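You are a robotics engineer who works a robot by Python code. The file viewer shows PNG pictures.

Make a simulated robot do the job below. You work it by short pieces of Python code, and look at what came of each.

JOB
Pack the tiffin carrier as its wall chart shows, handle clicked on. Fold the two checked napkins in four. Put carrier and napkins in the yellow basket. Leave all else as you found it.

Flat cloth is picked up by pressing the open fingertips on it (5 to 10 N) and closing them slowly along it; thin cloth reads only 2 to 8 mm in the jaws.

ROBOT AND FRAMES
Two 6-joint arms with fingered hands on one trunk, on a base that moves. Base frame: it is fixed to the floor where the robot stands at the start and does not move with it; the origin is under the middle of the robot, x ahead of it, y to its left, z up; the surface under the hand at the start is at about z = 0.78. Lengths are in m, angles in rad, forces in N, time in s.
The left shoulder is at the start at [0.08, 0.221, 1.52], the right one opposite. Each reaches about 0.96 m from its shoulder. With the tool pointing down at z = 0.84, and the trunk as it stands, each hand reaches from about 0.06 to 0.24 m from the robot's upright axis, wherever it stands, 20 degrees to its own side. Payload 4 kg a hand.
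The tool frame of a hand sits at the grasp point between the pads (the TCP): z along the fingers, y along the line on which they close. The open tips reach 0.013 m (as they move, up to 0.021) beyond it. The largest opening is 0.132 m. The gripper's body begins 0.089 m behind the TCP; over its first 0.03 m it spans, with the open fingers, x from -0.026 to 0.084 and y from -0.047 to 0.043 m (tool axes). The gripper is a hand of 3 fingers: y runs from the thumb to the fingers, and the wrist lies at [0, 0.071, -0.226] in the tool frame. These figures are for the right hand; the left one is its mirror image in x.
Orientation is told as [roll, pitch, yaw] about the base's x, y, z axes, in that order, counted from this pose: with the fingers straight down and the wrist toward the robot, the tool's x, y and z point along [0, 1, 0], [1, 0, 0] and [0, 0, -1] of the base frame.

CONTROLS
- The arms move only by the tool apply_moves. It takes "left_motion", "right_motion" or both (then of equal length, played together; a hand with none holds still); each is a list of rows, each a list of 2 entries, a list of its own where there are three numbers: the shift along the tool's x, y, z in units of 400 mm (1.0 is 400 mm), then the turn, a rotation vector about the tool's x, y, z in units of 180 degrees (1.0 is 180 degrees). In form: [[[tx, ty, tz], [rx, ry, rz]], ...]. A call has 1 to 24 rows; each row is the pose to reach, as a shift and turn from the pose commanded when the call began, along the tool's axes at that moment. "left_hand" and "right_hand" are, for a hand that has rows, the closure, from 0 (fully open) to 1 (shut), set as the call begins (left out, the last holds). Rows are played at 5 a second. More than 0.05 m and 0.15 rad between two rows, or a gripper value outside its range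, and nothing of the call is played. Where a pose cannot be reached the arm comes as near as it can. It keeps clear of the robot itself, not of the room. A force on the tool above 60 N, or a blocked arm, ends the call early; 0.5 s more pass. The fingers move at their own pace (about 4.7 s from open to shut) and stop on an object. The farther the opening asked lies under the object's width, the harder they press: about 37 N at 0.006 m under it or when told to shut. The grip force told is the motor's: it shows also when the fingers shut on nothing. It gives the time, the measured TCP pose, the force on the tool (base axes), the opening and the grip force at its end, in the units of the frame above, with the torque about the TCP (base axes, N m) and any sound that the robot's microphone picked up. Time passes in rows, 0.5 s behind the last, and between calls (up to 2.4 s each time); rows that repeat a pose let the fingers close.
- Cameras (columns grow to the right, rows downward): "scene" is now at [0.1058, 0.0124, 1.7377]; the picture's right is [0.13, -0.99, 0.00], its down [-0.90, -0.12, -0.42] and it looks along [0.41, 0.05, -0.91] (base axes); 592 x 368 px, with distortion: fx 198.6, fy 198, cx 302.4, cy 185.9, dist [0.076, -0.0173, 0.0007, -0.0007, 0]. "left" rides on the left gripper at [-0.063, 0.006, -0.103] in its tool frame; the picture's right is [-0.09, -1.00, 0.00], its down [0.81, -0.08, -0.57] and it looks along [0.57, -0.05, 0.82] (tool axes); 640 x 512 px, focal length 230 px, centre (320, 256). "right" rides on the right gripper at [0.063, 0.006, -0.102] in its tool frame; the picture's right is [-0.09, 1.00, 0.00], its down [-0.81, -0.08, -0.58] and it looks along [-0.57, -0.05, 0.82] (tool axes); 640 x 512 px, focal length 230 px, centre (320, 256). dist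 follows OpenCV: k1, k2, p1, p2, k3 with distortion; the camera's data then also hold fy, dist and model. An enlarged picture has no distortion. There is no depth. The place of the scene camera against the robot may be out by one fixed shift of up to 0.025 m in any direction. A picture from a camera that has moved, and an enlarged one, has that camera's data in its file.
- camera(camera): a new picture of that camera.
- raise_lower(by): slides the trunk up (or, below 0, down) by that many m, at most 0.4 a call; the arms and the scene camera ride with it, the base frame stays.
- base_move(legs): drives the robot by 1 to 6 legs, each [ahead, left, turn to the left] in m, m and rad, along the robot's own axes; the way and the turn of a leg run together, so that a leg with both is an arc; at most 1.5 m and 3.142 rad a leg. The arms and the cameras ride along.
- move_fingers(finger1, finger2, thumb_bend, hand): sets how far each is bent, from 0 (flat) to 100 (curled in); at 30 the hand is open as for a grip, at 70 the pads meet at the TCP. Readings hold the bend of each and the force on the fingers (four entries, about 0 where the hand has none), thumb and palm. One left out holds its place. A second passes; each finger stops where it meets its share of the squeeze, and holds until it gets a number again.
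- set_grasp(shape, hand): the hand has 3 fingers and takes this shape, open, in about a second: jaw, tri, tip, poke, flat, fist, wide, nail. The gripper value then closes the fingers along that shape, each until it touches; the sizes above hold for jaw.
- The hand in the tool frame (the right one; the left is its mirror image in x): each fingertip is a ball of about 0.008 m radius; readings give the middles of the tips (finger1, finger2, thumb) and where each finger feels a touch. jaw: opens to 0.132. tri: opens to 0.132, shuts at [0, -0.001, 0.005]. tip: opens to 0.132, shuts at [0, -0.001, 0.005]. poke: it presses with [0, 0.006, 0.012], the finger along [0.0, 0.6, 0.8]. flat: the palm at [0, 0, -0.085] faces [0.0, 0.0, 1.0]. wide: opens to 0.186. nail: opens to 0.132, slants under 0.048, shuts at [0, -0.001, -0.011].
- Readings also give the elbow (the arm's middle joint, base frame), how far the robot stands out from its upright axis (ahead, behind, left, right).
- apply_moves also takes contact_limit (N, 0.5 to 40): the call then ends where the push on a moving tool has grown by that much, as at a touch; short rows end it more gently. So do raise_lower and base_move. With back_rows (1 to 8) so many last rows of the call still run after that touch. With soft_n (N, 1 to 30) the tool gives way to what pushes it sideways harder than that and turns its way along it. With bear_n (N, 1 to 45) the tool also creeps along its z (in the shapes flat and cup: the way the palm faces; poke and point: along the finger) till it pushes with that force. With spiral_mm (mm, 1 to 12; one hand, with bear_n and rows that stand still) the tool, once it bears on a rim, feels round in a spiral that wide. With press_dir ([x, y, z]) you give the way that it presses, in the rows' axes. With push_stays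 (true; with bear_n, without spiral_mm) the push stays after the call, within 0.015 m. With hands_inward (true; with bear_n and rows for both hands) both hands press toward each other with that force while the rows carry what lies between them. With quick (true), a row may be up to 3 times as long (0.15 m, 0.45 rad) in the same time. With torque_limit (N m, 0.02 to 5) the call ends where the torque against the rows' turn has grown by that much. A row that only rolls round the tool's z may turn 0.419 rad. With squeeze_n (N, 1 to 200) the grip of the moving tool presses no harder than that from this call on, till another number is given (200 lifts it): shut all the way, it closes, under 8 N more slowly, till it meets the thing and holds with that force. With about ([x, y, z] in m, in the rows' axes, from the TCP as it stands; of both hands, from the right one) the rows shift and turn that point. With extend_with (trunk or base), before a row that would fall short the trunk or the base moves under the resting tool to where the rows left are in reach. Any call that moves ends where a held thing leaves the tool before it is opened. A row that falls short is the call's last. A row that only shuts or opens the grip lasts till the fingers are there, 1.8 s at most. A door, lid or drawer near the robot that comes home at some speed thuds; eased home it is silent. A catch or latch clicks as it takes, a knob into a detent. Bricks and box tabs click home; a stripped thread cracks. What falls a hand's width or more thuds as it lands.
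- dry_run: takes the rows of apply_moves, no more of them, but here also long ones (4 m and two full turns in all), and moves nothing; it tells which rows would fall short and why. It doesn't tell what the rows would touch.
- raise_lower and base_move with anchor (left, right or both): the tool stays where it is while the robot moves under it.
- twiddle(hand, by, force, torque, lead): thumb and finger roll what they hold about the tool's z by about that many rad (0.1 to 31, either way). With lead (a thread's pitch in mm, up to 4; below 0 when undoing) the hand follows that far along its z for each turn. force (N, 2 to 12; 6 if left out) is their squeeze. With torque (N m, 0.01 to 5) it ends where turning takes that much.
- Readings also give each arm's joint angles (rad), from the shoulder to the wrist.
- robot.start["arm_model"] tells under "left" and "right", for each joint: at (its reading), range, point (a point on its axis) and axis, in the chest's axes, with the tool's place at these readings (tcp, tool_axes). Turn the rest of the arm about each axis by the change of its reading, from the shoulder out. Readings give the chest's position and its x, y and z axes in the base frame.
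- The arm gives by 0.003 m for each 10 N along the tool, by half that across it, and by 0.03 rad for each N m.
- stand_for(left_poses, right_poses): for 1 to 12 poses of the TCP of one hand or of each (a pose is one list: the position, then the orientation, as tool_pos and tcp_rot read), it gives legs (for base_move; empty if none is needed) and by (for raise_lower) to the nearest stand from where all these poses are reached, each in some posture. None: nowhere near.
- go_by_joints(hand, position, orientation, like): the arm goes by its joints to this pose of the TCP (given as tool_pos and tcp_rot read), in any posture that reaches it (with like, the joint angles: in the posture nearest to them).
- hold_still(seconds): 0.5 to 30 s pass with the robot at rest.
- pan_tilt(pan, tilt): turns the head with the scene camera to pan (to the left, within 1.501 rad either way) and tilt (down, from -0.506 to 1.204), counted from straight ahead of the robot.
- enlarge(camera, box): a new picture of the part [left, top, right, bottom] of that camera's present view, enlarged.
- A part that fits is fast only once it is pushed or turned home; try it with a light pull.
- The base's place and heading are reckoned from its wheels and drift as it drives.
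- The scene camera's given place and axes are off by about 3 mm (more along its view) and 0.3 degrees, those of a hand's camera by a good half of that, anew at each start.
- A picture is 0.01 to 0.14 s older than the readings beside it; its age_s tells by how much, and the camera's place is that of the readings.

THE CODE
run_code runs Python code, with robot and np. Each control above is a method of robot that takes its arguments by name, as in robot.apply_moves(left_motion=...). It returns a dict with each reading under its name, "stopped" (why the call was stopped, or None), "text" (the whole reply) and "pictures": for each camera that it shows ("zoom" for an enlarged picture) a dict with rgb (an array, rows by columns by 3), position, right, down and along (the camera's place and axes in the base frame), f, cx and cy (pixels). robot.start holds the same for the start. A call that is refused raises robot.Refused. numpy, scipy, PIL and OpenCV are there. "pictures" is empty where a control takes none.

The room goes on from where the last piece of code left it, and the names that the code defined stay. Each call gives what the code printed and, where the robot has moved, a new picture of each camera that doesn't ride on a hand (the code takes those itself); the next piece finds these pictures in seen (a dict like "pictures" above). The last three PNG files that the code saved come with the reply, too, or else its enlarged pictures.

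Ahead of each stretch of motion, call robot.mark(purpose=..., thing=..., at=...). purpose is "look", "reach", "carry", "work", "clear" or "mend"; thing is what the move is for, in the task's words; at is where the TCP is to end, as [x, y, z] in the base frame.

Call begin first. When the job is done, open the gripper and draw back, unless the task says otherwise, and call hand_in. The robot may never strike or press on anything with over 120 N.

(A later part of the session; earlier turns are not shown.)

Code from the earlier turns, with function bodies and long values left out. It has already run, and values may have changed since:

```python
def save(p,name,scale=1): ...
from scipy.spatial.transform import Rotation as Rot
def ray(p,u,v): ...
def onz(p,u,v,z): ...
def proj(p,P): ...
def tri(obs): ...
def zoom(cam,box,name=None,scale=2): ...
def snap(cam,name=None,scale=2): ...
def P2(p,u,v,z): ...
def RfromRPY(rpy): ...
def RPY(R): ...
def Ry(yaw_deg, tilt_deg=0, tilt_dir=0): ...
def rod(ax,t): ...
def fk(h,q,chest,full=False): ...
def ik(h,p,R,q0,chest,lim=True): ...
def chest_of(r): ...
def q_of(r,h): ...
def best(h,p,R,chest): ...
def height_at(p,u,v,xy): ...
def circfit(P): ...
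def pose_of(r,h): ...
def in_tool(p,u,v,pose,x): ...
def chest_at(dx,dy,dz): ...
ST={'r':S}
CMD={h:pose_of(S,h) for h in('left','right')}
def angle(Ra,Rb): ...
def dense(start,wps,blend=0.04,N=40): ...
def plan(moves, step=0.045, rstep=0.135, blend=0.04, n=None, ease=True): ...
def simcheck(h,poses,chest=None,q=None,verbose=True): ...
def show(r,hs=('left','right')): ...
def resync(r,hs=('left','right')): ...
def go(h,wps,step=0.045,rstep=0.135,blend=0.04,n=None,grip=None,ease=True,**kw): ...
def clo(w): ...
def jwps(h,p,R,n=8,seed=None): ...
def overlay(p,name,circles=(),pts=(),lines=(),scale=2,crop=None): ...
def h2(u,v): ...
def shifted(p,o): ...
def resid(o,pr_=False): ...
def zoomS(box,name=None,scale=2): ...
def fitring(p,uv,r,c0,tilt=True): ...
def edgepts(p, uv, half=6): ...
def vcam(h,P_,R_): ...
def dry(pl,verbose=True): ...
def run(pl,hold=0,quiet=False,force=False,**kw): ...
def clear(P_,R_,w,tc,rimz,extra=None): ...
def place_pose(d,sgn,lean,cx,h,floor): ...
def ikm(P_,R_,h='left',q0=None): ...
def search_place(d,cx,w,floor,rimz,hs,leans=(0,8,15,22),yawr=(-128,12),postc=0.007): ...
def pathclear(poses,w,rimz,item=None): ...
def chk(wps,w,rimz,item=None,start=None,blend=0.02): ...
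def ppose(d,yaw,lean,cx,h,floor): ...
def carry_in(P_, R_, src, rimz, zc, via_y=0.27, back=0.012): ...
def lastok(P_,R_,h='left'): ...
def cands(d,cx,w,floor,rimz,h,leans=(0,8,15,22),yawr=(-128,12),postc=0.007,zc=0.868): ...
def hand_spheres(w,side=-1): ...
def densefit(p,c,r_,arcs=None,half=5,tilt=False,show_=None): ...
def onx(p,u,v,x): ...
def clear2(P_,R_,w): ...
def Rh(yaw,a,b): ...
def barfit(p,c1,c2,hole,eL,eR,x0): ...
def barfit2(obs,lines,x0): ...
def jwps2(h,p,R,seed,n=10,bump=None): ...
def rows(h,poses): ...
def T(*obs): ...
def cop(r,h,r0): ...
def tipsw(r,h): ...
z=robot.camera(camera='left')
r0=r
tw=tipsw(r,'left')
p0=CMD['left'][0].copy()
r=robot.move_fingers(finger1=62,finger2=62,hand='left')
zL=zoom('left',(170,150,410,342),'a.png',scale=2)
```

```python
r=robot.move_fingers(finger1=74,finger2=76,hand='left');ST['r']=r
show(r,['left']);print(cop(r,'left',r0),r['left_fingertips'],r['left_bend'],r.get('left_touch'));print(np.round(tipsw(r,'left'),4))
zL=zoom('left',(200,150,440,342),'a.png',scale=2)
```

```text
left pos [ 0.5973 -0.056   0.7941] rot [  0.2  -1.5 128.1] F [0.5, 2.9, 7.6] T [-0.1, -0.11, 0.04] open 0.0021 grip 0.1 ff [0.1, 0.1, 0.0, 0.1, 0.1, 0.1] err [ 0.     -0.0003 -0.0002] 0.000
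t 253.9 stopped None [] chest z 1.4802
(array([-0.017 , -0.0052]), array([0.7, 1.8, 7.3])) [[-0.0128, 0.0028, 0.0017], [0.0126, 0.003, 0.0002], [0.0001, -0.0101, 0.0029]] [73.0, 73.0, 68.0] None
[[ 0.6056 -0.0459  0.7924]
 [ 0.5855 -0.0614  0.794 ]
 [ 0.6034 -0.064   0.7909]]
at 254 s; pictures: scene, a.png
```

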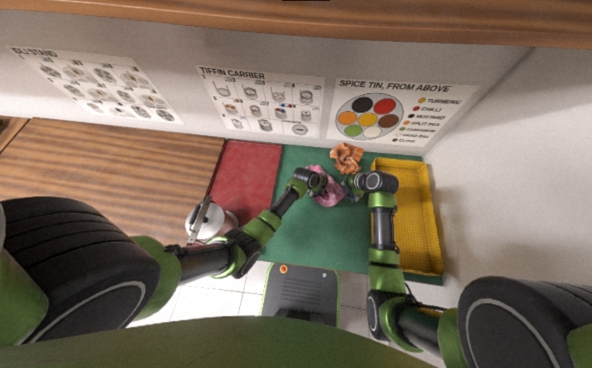

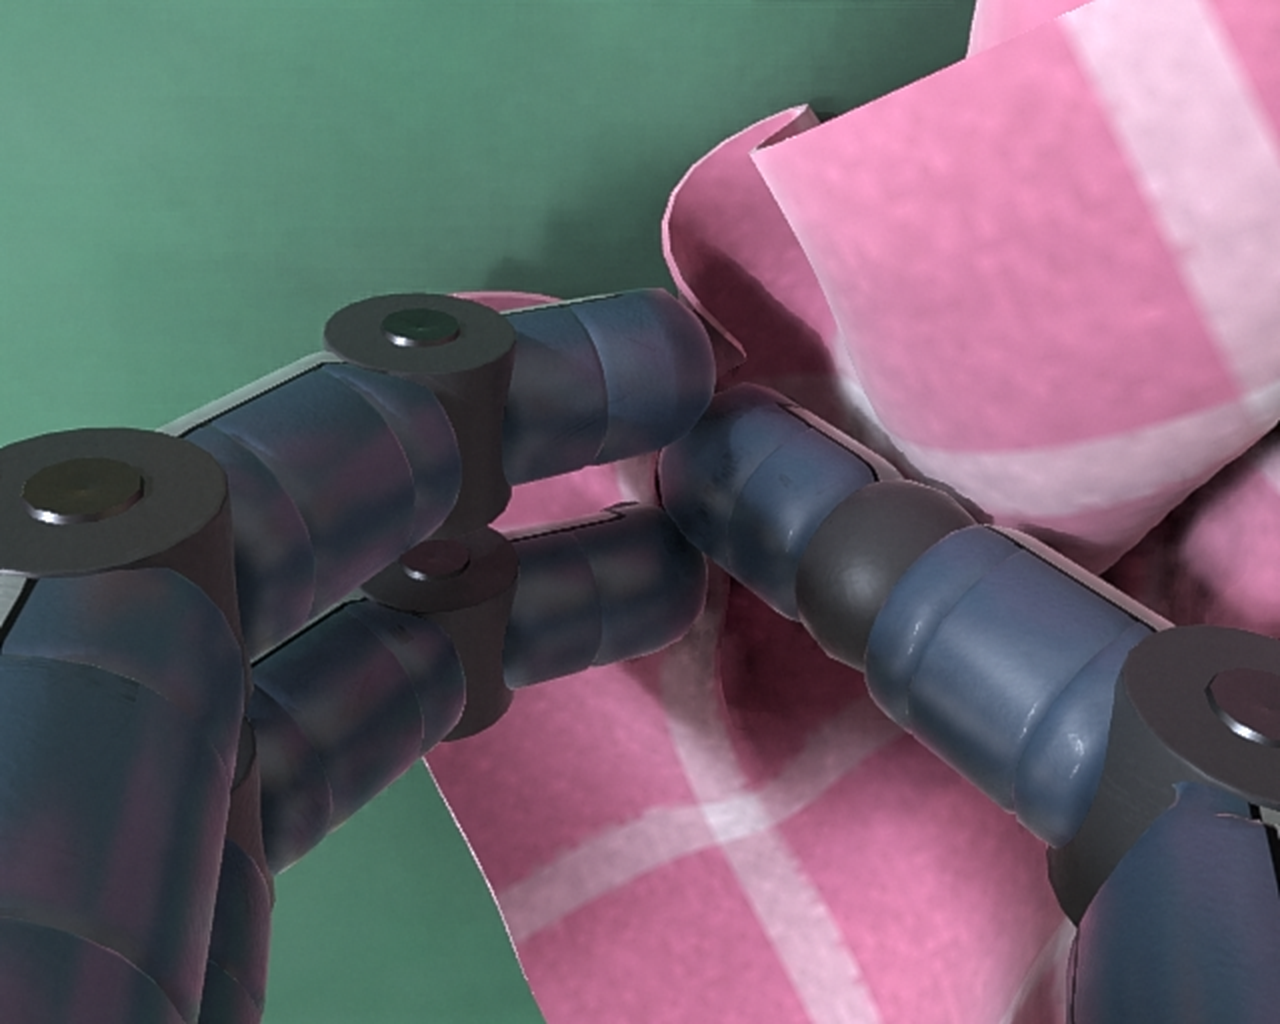

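```python
resync(ST['r'],['left'])
robot.mark(purpose='mend',thing='raise the pink napkin edge so the left fingers can get under it',at=[0.535,0.005,0.825])
pl=plan({'left':[((0.597,-0.056,0.825),Ry(128)),((0.535,0.005,0.83),Ry(135,15,-45))],
         'right':[((0.55,-0.187,0.91),Ry(-130)),((0.48,-0.16,0.955),Ry(-130))]},step=0.02,blend=0.015)
r=run(pl,left_hand=clo(0.04))
print(r['left_fingertips'],r['left_bend'])
pL=snap('left','a.png',scale=2)
pR=snap('right','b.png',scale=2)
zS=zoomS((275,150,375,240),'c.png',scale=2)
```

```text
left pos [0.5335 0.0056 0.8277] rot [  0.1  14.4 135. ] F [-0.2, 0.9, 0.3] T [-0.12, -0.03, 0.0] open 0.0403 grip 0.0 ff [0.1, 0.0, 0.1, 0.1, 0.0, 0.0] err [-0.0015  0.0006 -0.0023] 0.011
right pos [ 0.4803 -0.1604  0.956 ] rot [  -0.1    0.  -129.8] F [-0.1, -0.2, -0.4] T [0.06, -0.04, 0.04] open 0.006 grip 20.0 ff [0.1, 0.0, 0.0, 0.1, 0.1, 0.1] err [ 0.0003 -0.0004  0.001 ] 0.004
t 257.0 stopped None ["left joints allow a turn about the tool's z of: [5.76, -0.349]", "right joints allow a turn about the tool's z of: [0.349, -1.047]"] chest z 1.4802
[[-0.0118, 0.0288, 0.0056], [0.0121, 0.0279, 0.0052], [0.0005, -0.0287, 0.0042]] [58.0, 58.0, 58.0]
at 257 s; pictures: scene, a.png, b.png, c.png
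```

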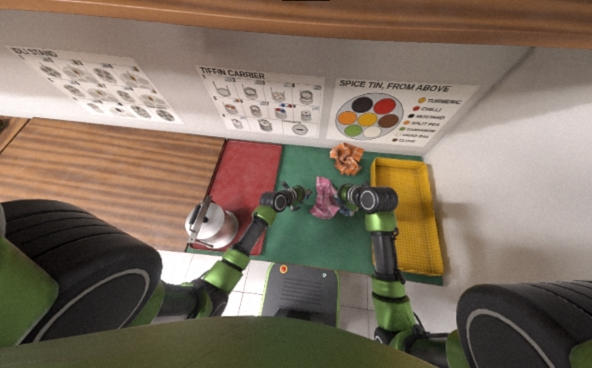

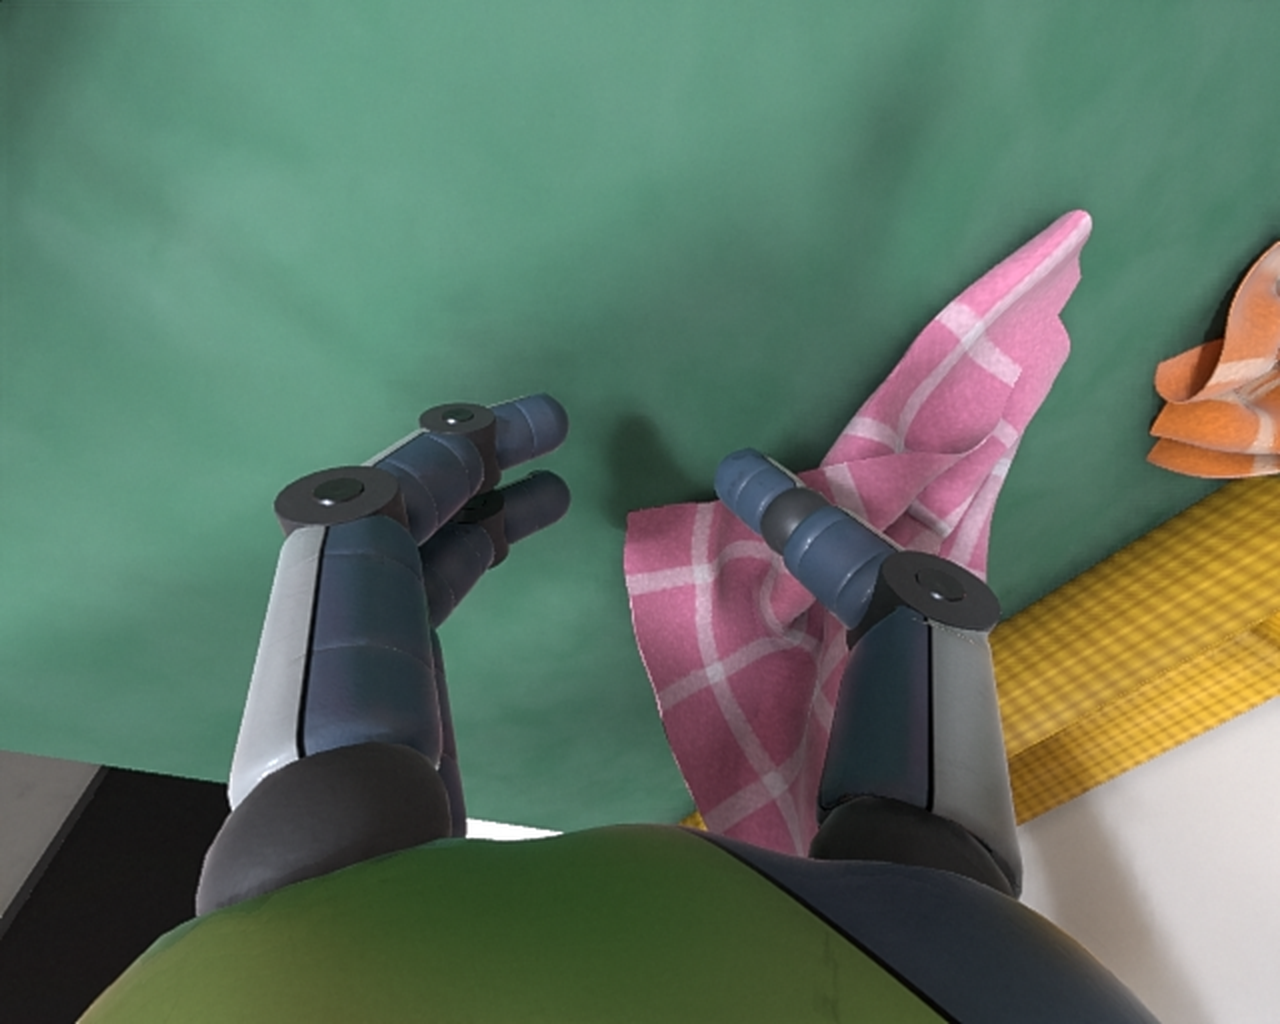

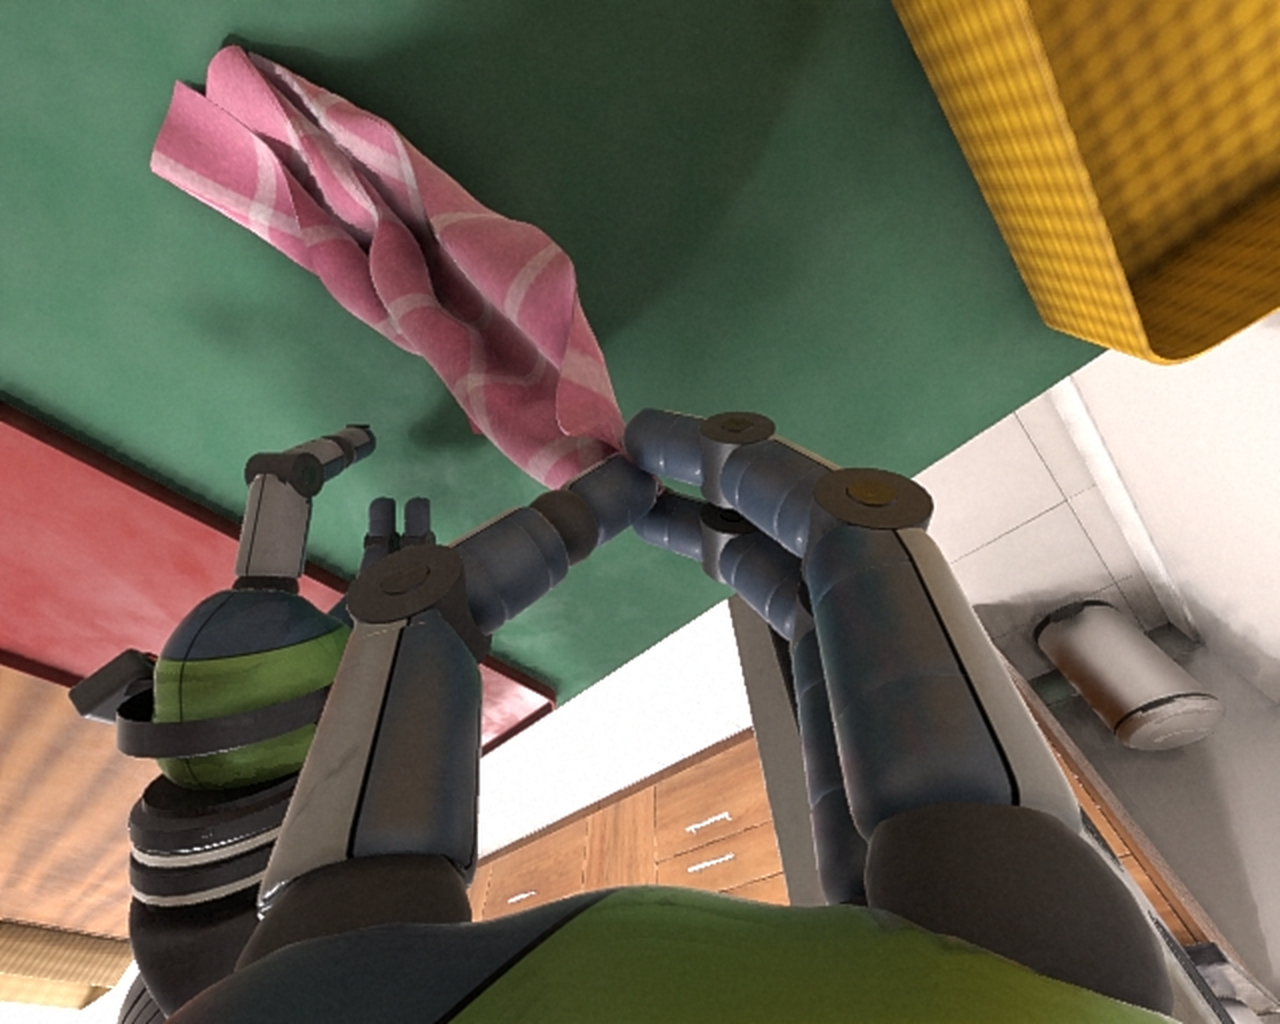

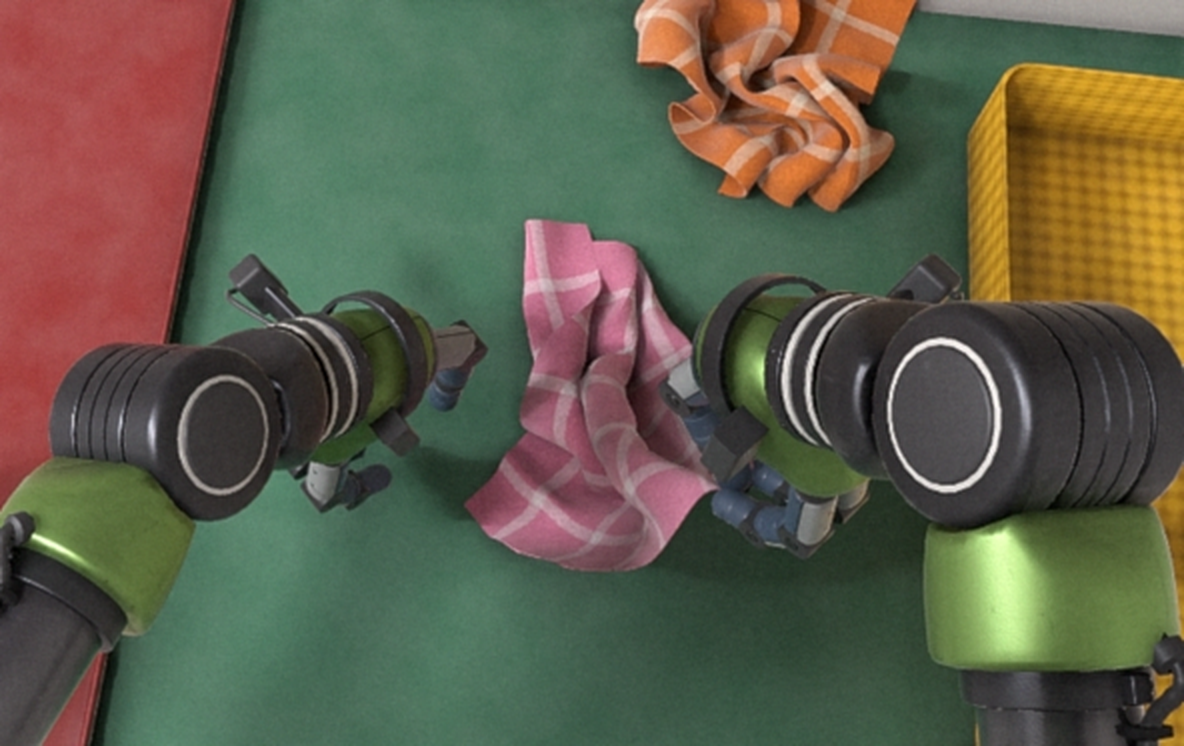

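```python
zL=zoom('left',(285,230,435,350),'a.png',scale=2)
zS2=zoomS((308,182,344,206),'c.png',scale=2)
print('corner',T((zS,465,507),(pL,628,513)))
print('fe',T((zS,494,537),(pL,628,582)))
print('cross',T((zS,540,500),(pL,704,575)))
print('se',T((zS,505,468),(pL,703,503)))
print('fe2',T((zS,568,568),(pL,660,700)))
print('cross2',T((zS,590,538),(pL,712,675)))
```

```text
corner (array([ 0.5087, -0.0345,  0.7786]), [0.0006, 0.0006])
fe (array([ 0.4894, -0.0527,  0.7912]), [0.0005, 0.0005])
cross (array([ 0.5137, -0.0759,  0.7929]), [0.0004, 0.0004])
se (array([ 0.5339, -0.0544,  0.7806]), [0.0001, 0.0001])
fe2 (array([ 0.4673, -0.0926,  0.8205]), [0.001, 0.001])
cross2 (array([ 0.4879, -0.1041,  0.8168]), [0.0005, 0.0005])
at 257 s; pictures: a.png, c.png
```

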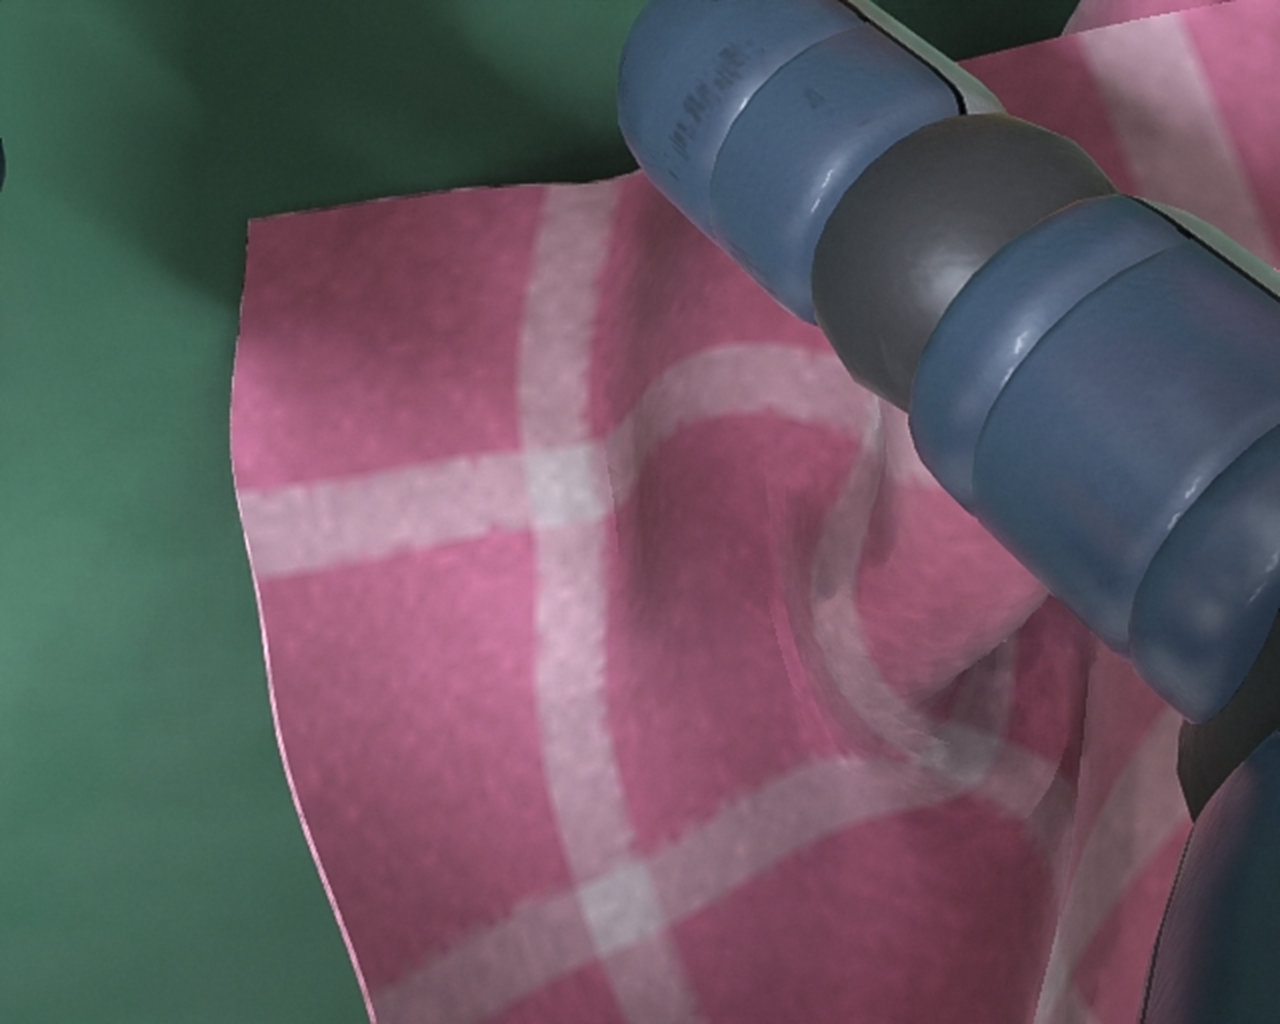

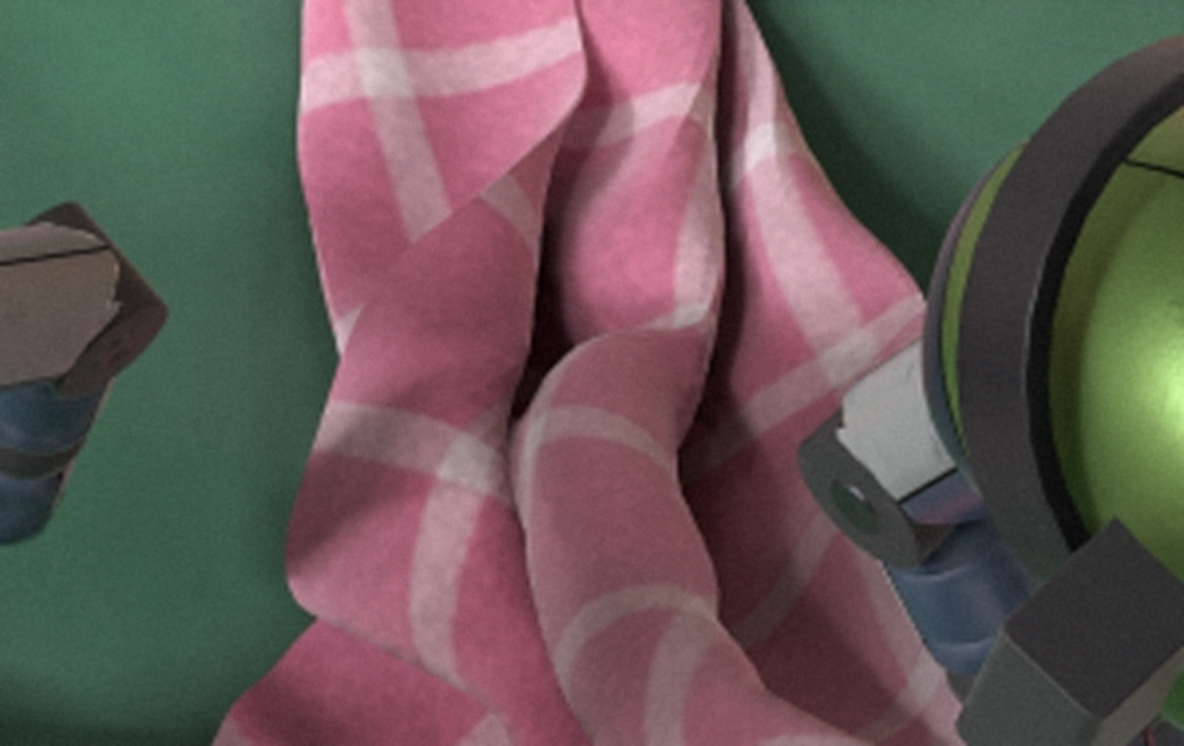

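```python
resync(ST['r'],['left'])
RL=Ry(135,30,-85)
print(RL.round(2))
robot.mark(purpose='reach',thing='pink napkin, raised edge at the left corner',at=[0.495,-0.025,0.825])
pl=plan({'left':[((0.495,-0.022,0.825),RL)],'right':[((0.48,-0.16,0.988),Ry(-130))]},step=0.015)
r=run(pl)
pL=snap('left','a.png',scale=2)
zS=zoomS((290,180,360,230),'c.png',scale=2)
```

```text
[[-0.71 -0.7   0.04]
 [-0.62  0.6  -0.5 ]
 [ 0.32 -0.38 -0.87]]
left pos [ 0.4951 -0.0221  0.8257] rot [ 20.3  22.7 139. ] F [0.7, 0.9, -0.2] T [-0.13, 0.06, -0.07] open 0.0403 grip 0.1 ff [0.1, 0.1, 0.0, 0.0, 0.0, 0.0] err [ 0.0001 -0.0001  0.0007] 0.003
right pos [ 0.4808 -0.1601  0.9886] rot [  -0.1    0.  -129.8] F [-0.2, 0.0, -0.4] T [0.01, -0.04, 0.0] open 0.006 grip 19.9 ff [0.0, 0.1, 0.1, 0.0, 0.0, 0.0] err [ 0.0008 -0.0001  0.0006] 0.004
t 258.6 stopped None ["left joints allow a turn about the tool's z of: [5.585, -0.524]", "right joints allow a turn about the tool's z of: [0.349, -0.873]"] chest z 1.4802
at 259 s; pictures: scene, a.png, c.png
```

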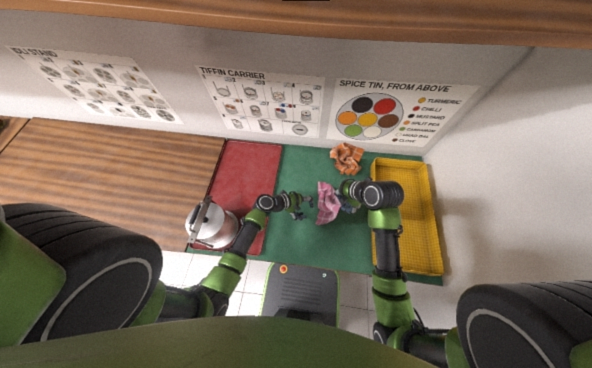

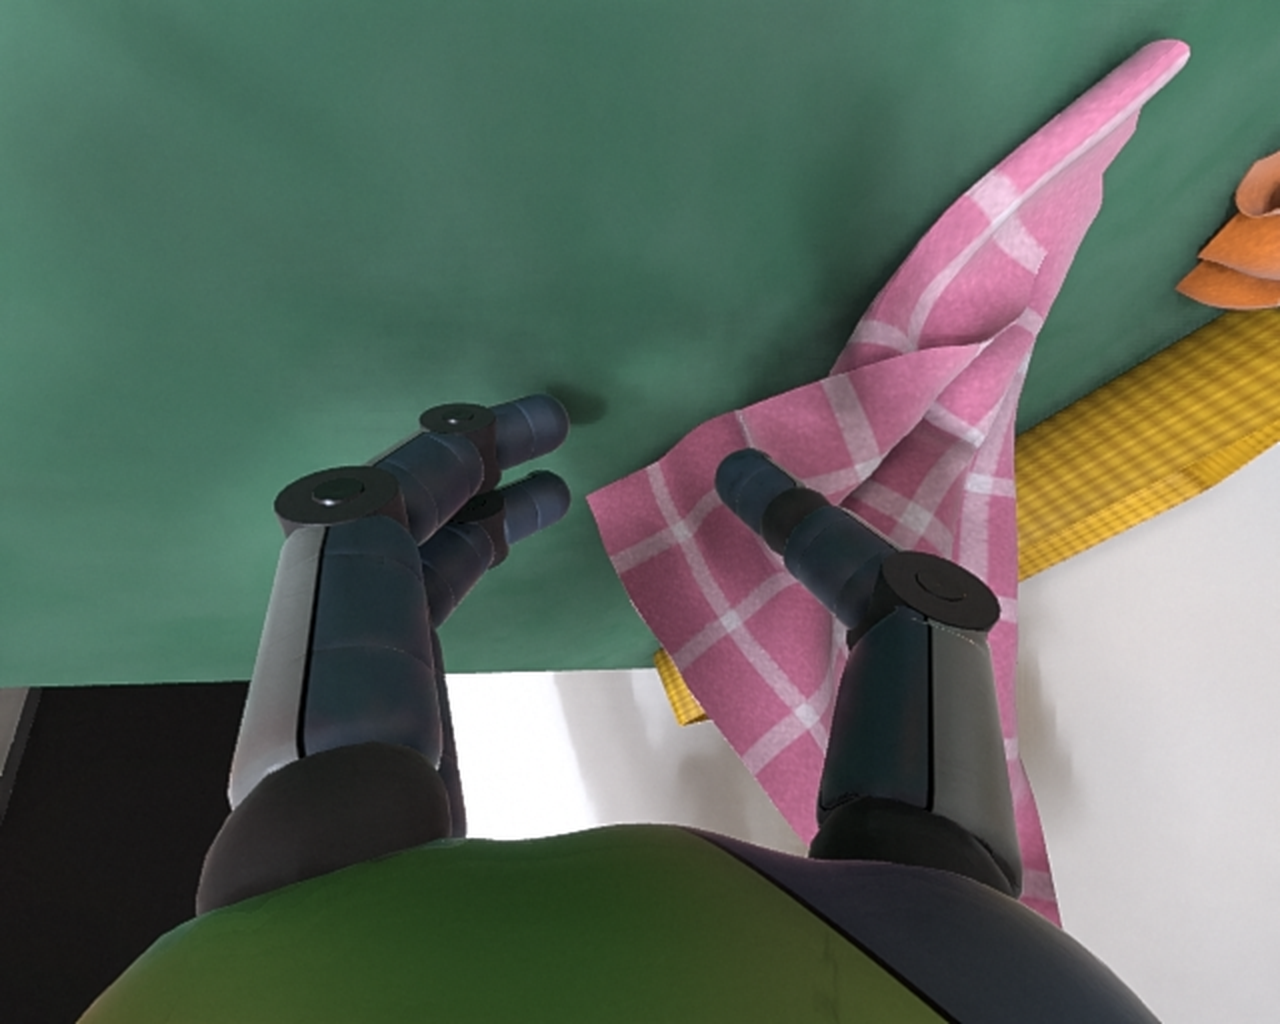

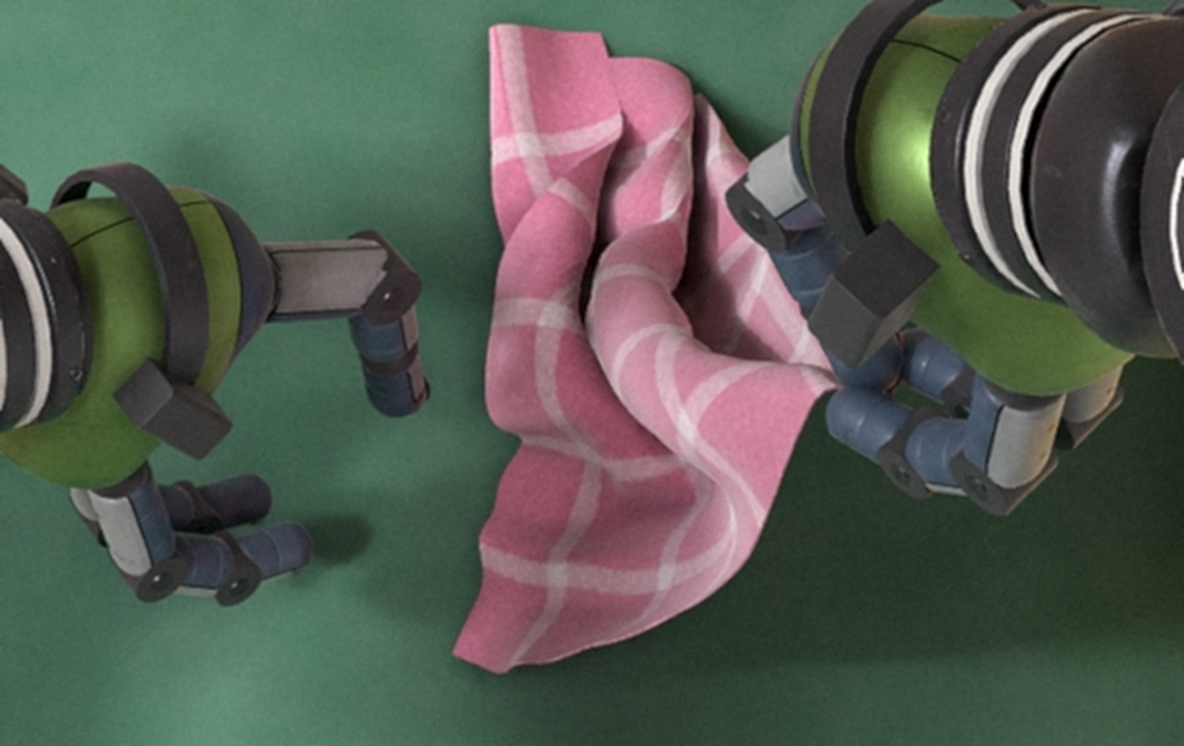

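```python
c=T((zS,453,654),(pL,587,496));print('corner',c)
fe=T((zS,510,668),(pL,613,565));print('fe',fe)
cr=T((zS,557,575),(pL,681,531));print('cross',cr)
se=T((zS,481,556),(pL,652,464));print('se',se)
print('cross2',T((zS,665,580),(pL,730,622)))
print('fe2',T((zS,650,628),(pL,672,662)))
n=np.cross(cr[0]-c[0],fe[0]-se[0]);n/=np.linalg.norm(n);print(n.round(2))
```

```text
corner (array([ 0.4513, -0.0698,  0.7801]), [0.0008, 0.0008])
fe (array([ 0.4424, -0.0861,  0.8059]), [0.0004, 0.0004])
cross (array([ 0.473 , -0.0976,  0.805 ]), [0.0005, 0.0005])
se (array([ 0.4822, -0.0749,  0.7839]), [0.0006, 0.0006])
cross2 (array([ 0.4651, -0.1264,  0.8415]), [0.0004, 0.0004])
fe2 (array([ 0.442 , -0.1189,  0.8487]), [0.0065, 0.0065])
[-0.16 -0.73 -0.67]
at 259 s; pictures: none, as the robot has not moved
```

```python
def unit(v): v=np.array(v,float); return v/np.linalg.norm(v)
ds=unit(se[0]-c[0]+ (cr[0]-fe[0])); df=fe[0]-c[0]; df=unit(df-ds*(df@ds)); nn=np.cross(df,ds); nn*=np.sign(nn[2])
print(ds.round(2),df.round(2),nn.round(2))
def scoopR(ds,nn,alpha,unroll=0,yawoff=0):
    up=unit(np.array([0,0,1.])-ds*ds[2]); ax=np.cross(nn,up)
    n2=Rot.from_rotvec(unit(ax)*np.radians(unroll)).apply(nn) if np.linalg.norm(ax)>1e-6 else nn
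    d2=Rot.from_rotvec(n2*np.radians(yawoff)).apply(ds)
    a=np.radians(alpha);y=-np.cos(a)*d2-np.sin(a)*n2;z=np.sin(a)*d2-np.cos(a)*n2
    return np.c_[np.cross(y,z),y,z]
def lowest(R,op,h='left'):
    s=-1 if h=='left' else 1
    a=op/2+0.0085;out={}
    for nm,p,rad in [('tip',(0.012,a,0.005),0.0095),('dip',(0.016,a+0.019,-0.011),0.011),('pip',(0.016,a+0.034,-0.036),0.013),('thumb',(0,-a,0.004),0.0095),('tdip',(0.004,-a-0.016,-0.014),0.011),('tpip',(0.004,-a-0.035,-0.04),0.014)]:
        out[nm]=round(min((R@np.array([sx*p[0],p[1],p[2]]))[2] for sx in(1,-1))-rad,4)
    out['cam']=round(min((R@np.array([s*0.084,y,z]))[2] for y in(-0.02,0.03) for z in(-0.089,-0.12)),4)
    return out
ch=chest_of(ST['r'])
for al,un,yo in [(25,15,0),(25,15,-15),(25,20,-25),(20,20,-15),(30,25,-20)]:
    R=scoopR(ds,nn,al,un,yo);P=np.array([0.445,-0.09,0.81])
    q,e,mg=ik('left',P,R,q_of(ST['r'],'left'),ch)
    print(al,un,yo,np.degrees(RPY(R)).round(0),'e',round(e,4),'mg',round(mg,2),q.round(2),lowest(R,0.03),dry({'left':[(P,R)]},False))
```

```text
[ 0.96 -0.26  0.05] [-0.18 -0.54  0.82] [0.19 0.8  0.57]
25 15 0 [  44.   21. -178.] e 0.7905 mg 0.0 [-0.82 -0.47  1.83  2.86 -0.06 -1.65] {'tip': np.float64(-0.0291), 'dip': np.float64(-0.0294), 'pip': np.float64(-0.02), 'thumb': np.float64(-0.0036), 'tdip': np.float64(0.0102), 'tpip': np.float64(0.0316), 'cam': np.float64(-0.0052)} False
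25 15 -15 [ 45.  31. 171.] e 0.0001 mg 0.16 [-0.55 -0.38  1.41  2.71 -0.45  1.04] {'tip': np.float64(-0.0319), 'dip': np.float64(-0.036), 'pip': np.float64(-0.0306), 'thumb': np.float64(0.0002), 'tdip': np.float64(0.0153), 'tpip': np.float64(0.0377), 'cam': np.float64(-0.0131)} True
25 20 -25 [ 39.  37. 160.] e 0.0002 mg 0.46 [-0.47 -0.37  1.39  2.4  -0.58  1.15] {'tip': np.float64(-0.0328), 'dip': np.float64(-0.0378), 'pip': np.float64(-0.0334), 'thumb': np.float64(0.0022), 'tdip': np.float64(0.0195), 'tpip': np.float64(0.044), 'cam': np.float64(-0.0052)} True
20 20 -15 [ 38.  27. 165.] e 0.0002 mg 0.52 [-0.56 -0.39  1.51  2.34 -0.29  1.32] {'tip': np.float64(-0.0304), 'dip': np.float64(-0.0316), 'pip': np.float64(-0.0229), 'thumb': np.float64(-0.0015), 'tdip': np.float64(0.0148), 'tpip': np.float64(0.0388), 'cam': np.float64(0.0029)} True
30 25 -20 [ 35.  38. 165.] e 0.021 mg 0.0 [-0.64 -0.4   1.42  2.86 -0.46  0.66] {'tip': np.float64(-0.0327), 'dip': np.float64(-0.0375), 'pip': np.float64(-0.0328), 'thumb': np.float64(0.0025), 'tdip': np.float64(0.0205), 'tpip': np.float64(0.0459), 'cam': np.float64(0.0001)} False
at 259 s; pictures: scene
```

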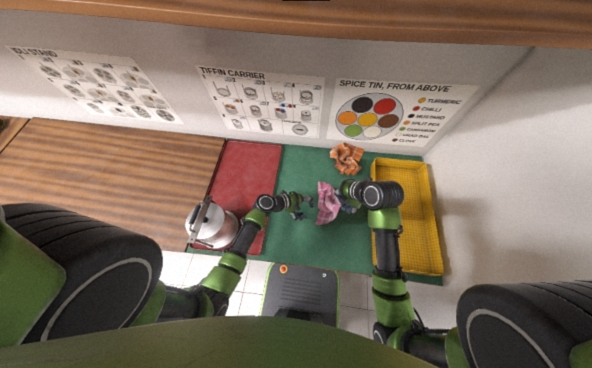

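```python
C0=c[0].copy();B=np.array([ds,df,nn])
def incloth(P,R,op):
    a=op/2+0.0085
    return [ (B@(P+R@np.array(t)-C0)).round(4) for t in [(-0.012,a,0.005),(0.012,a,0.005),(0,-a,0.004)]]
for al,un,yo in [(20,15,-8),(20,20,-10),(22,12,-8)]:
    R=scoopR(ds,nn,al,un,yo);P=C0+0.040*df+0.002*ds+0.003*nn
    print(al,un,yo,P.round(4),incloth(P,R,0.03),min(lowest(R,0.03).values())+P[2],lowest(R,0.03)['cam']+P[2])
    Pa=P+0.035*nn+[0,0,0.0]
    pl=plan({'left':[(Pa,R),(P,R)]},step=0.03,blend=0.015)
    simcheck('left',pl['left']);print(dry(pl,False))
print(q_of(ST['r'],'left').round(2))
```

```text
20 15 -8 [ 0.4464 -0.0896  0.8147] [array([-0.0165,  0.0225, -0.0055]), array([-0.0198,  0.0454, -0.0116]), array([0.0252, 0.0443, 0.0063])] 0.7845102219546912 0.8097102219546912
left rows 7 err 0.0001 margin 0.38 jump 0.37 q [-0.57 -0.4   1.52  2.48 -0.22  1.33] worst [ 0.45 -0.09  0.81] [-0.57 -0.4   1.52  2.48 -0.22  1.33]
True
20 20 -10 [ 0.4464 -0.0896  0.8147] [array([-0.016 ,  0.0212, -0.0037]), array([-0.0201,  0.0434, -0.0118]), array([0.0251, 0.0453, 0.0056])] 0.7850102219546913 0.8192102219546912
left rows 6 err 0.0002 margin 0.35 jump 0.47 q [-0.61 -0.4   1.56  2.51 -0.16  1.22] worst [ 0.45 -0.09  0.81] [-0.61 -0.4   1.56  2.51 -0.16  1.22]
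True
22 12 -8 [ 0.4464 -0.0896  0.8147] [array([-0.0161,  0.0229, -0.0071]), array([-0.0194,  0.0461, -0.012 ]), array([0.0251, 0.0442, 0.0073])] 0.7827102219546912 0.8017102219546912
left rows 7 err 0.0001 margin 0.21 jump 0.40 q [-0.56 -0.4   1.48  2.66 -0.3   1.2 ] worst [ 0.45 -0.09  0.81] [-0.56 -0.4   1.48  2.66 -0.3   1.2 ]
True
[-0.19 -0.3   1.63  1.2  -0.8   2.02]
at 259 s; pictures: scene
```

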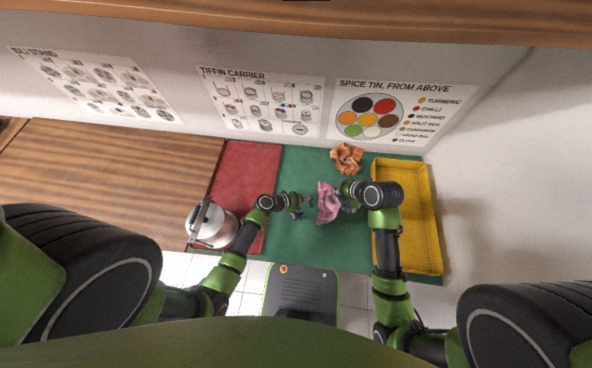

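```python
Rs=scoopR(ds,nn,21,17,-8);Ps=C0+0.039*df+0.002*ds+0.003*nn
robot.mark(purpose='reach',thing='pink napkin, raised edge at the left corner',at=list(Ps.round(4)))
r=go('left',[(Ps+0.03*nn,Rs),(Ps,Rs)],step=0.02,rstep=0.08,blend=0.015,grip=clo(0.03))
resync(r,['left'])
zL=zoom('left',(200,150,440,342),'a.png',scale=2)
zS=zoomS((295,190,355,230),'c.png',scale=2)
```

```text
left pos [ 0.4461 -0.0891  0.8138] rot [ 41.6  24.1 172.5] F [-0.1, 1.8, -0.8] T [-0.27, -0.09, -0.05] open 0.0283 grip 0.0 ff [0.0, 0.0, 0.0, 0.0, 0.0, 0.1] err [-0.0005 -0.0001 -0.0001] 0.006
t 261.4 stopped None ["left joints allow a turn about the tool's z of: [5.934, 0.0]"] chest z 1.4802
at 261 s; pictures: scene, a.png, c.png
```

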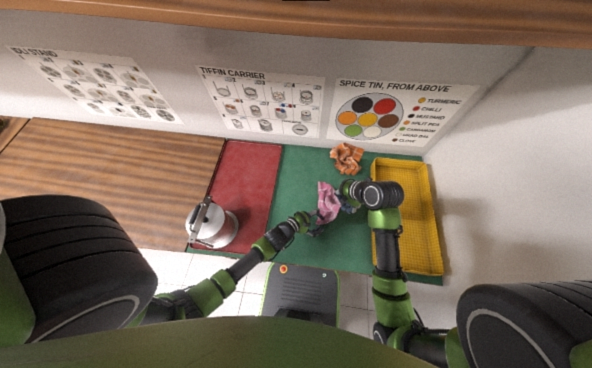

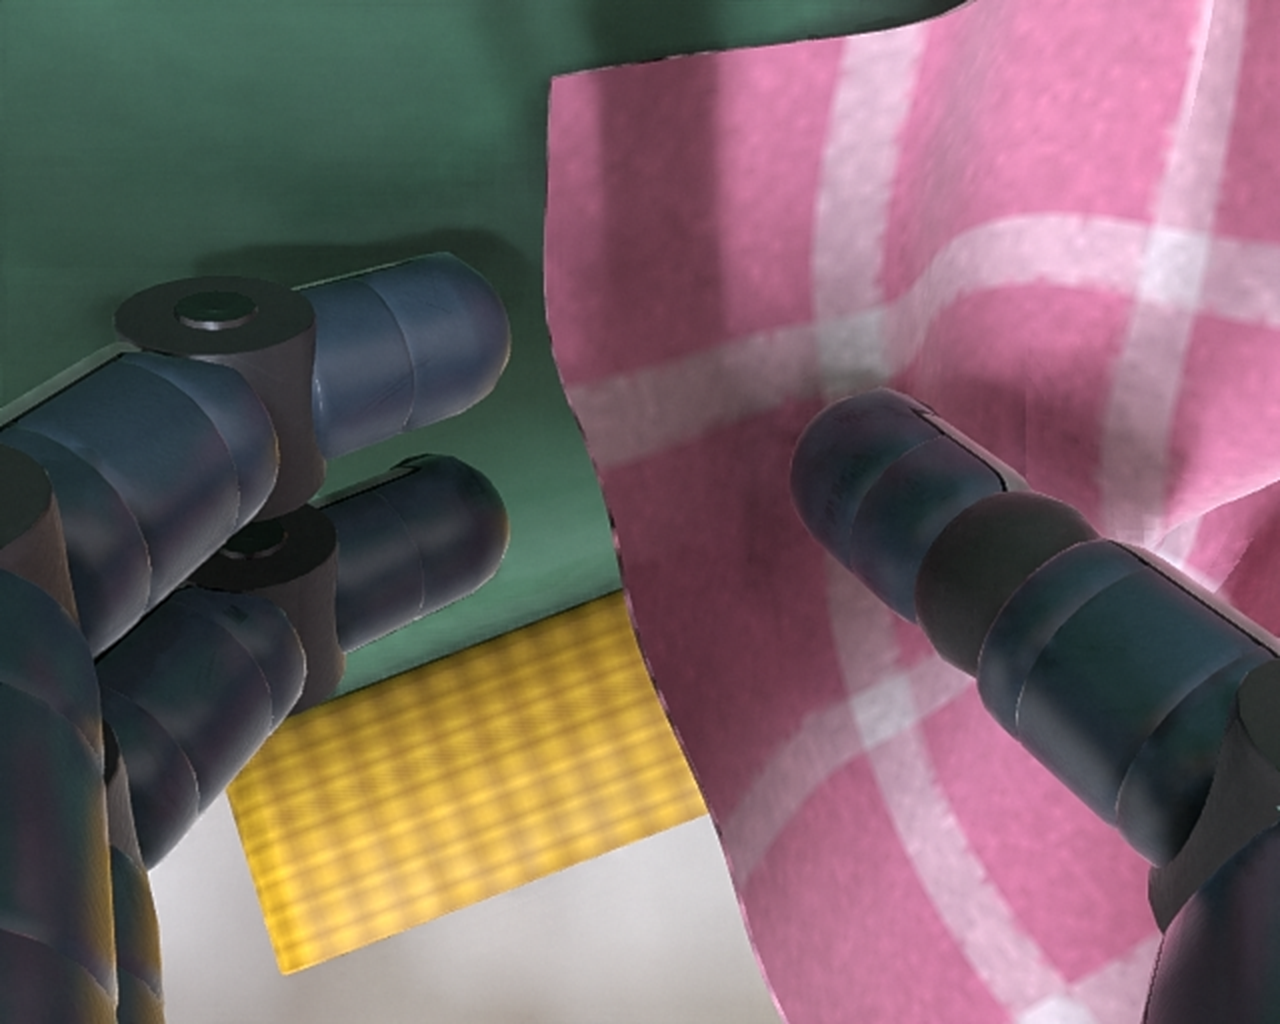

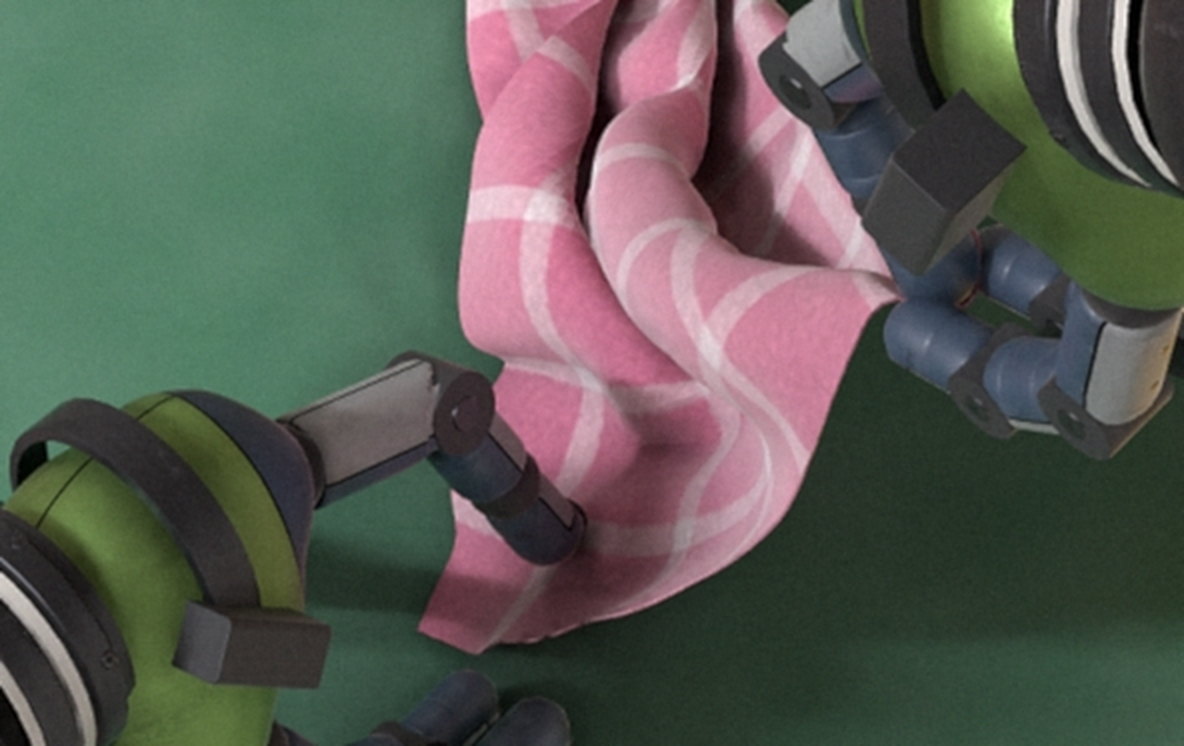

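```python
P1=CMD['left'][0]+0.013*ds-0.001*nn
pl=plan({'left':[(P1,None)]},step=0.005,ease=False)
r=run(pl,hold=3,left_hand=1.0,squeeze_n=20)
print(r['left_fingertips'],r['left_bend'])
zL=zoom('left',(200,150,440,342),'a.png',scale=2)
zS=zoomS((295,190,355,230),'c.png',scale=2)
```

```text
left pos [ 0.4585 -0.0934  0.8135] rot [ 41.5  24.1 172.5] F [0.1, 1.3, -0.5] T [-0.21, -0.05, -0.04] open 0.0 grip 19.7 ff [0.0, 0.0, 0.0, 0.0, 0.0, 0.0] err [ 0.0001 -0.0001 -0.0003] 0.002
t 263.4 stopped None ["left joints allow a turn about the tool's z of: [5.934, 0.0]"] chest z 1.4802
[[-0.0116, 0.0043, 0.0047], [0.012, 0.0034, 0.0067], [0.0001, -0.0045, 0.0047]] [71.0, 71.0, 70.0]
at 264 s; pictures: scene, a.png, c.png
```

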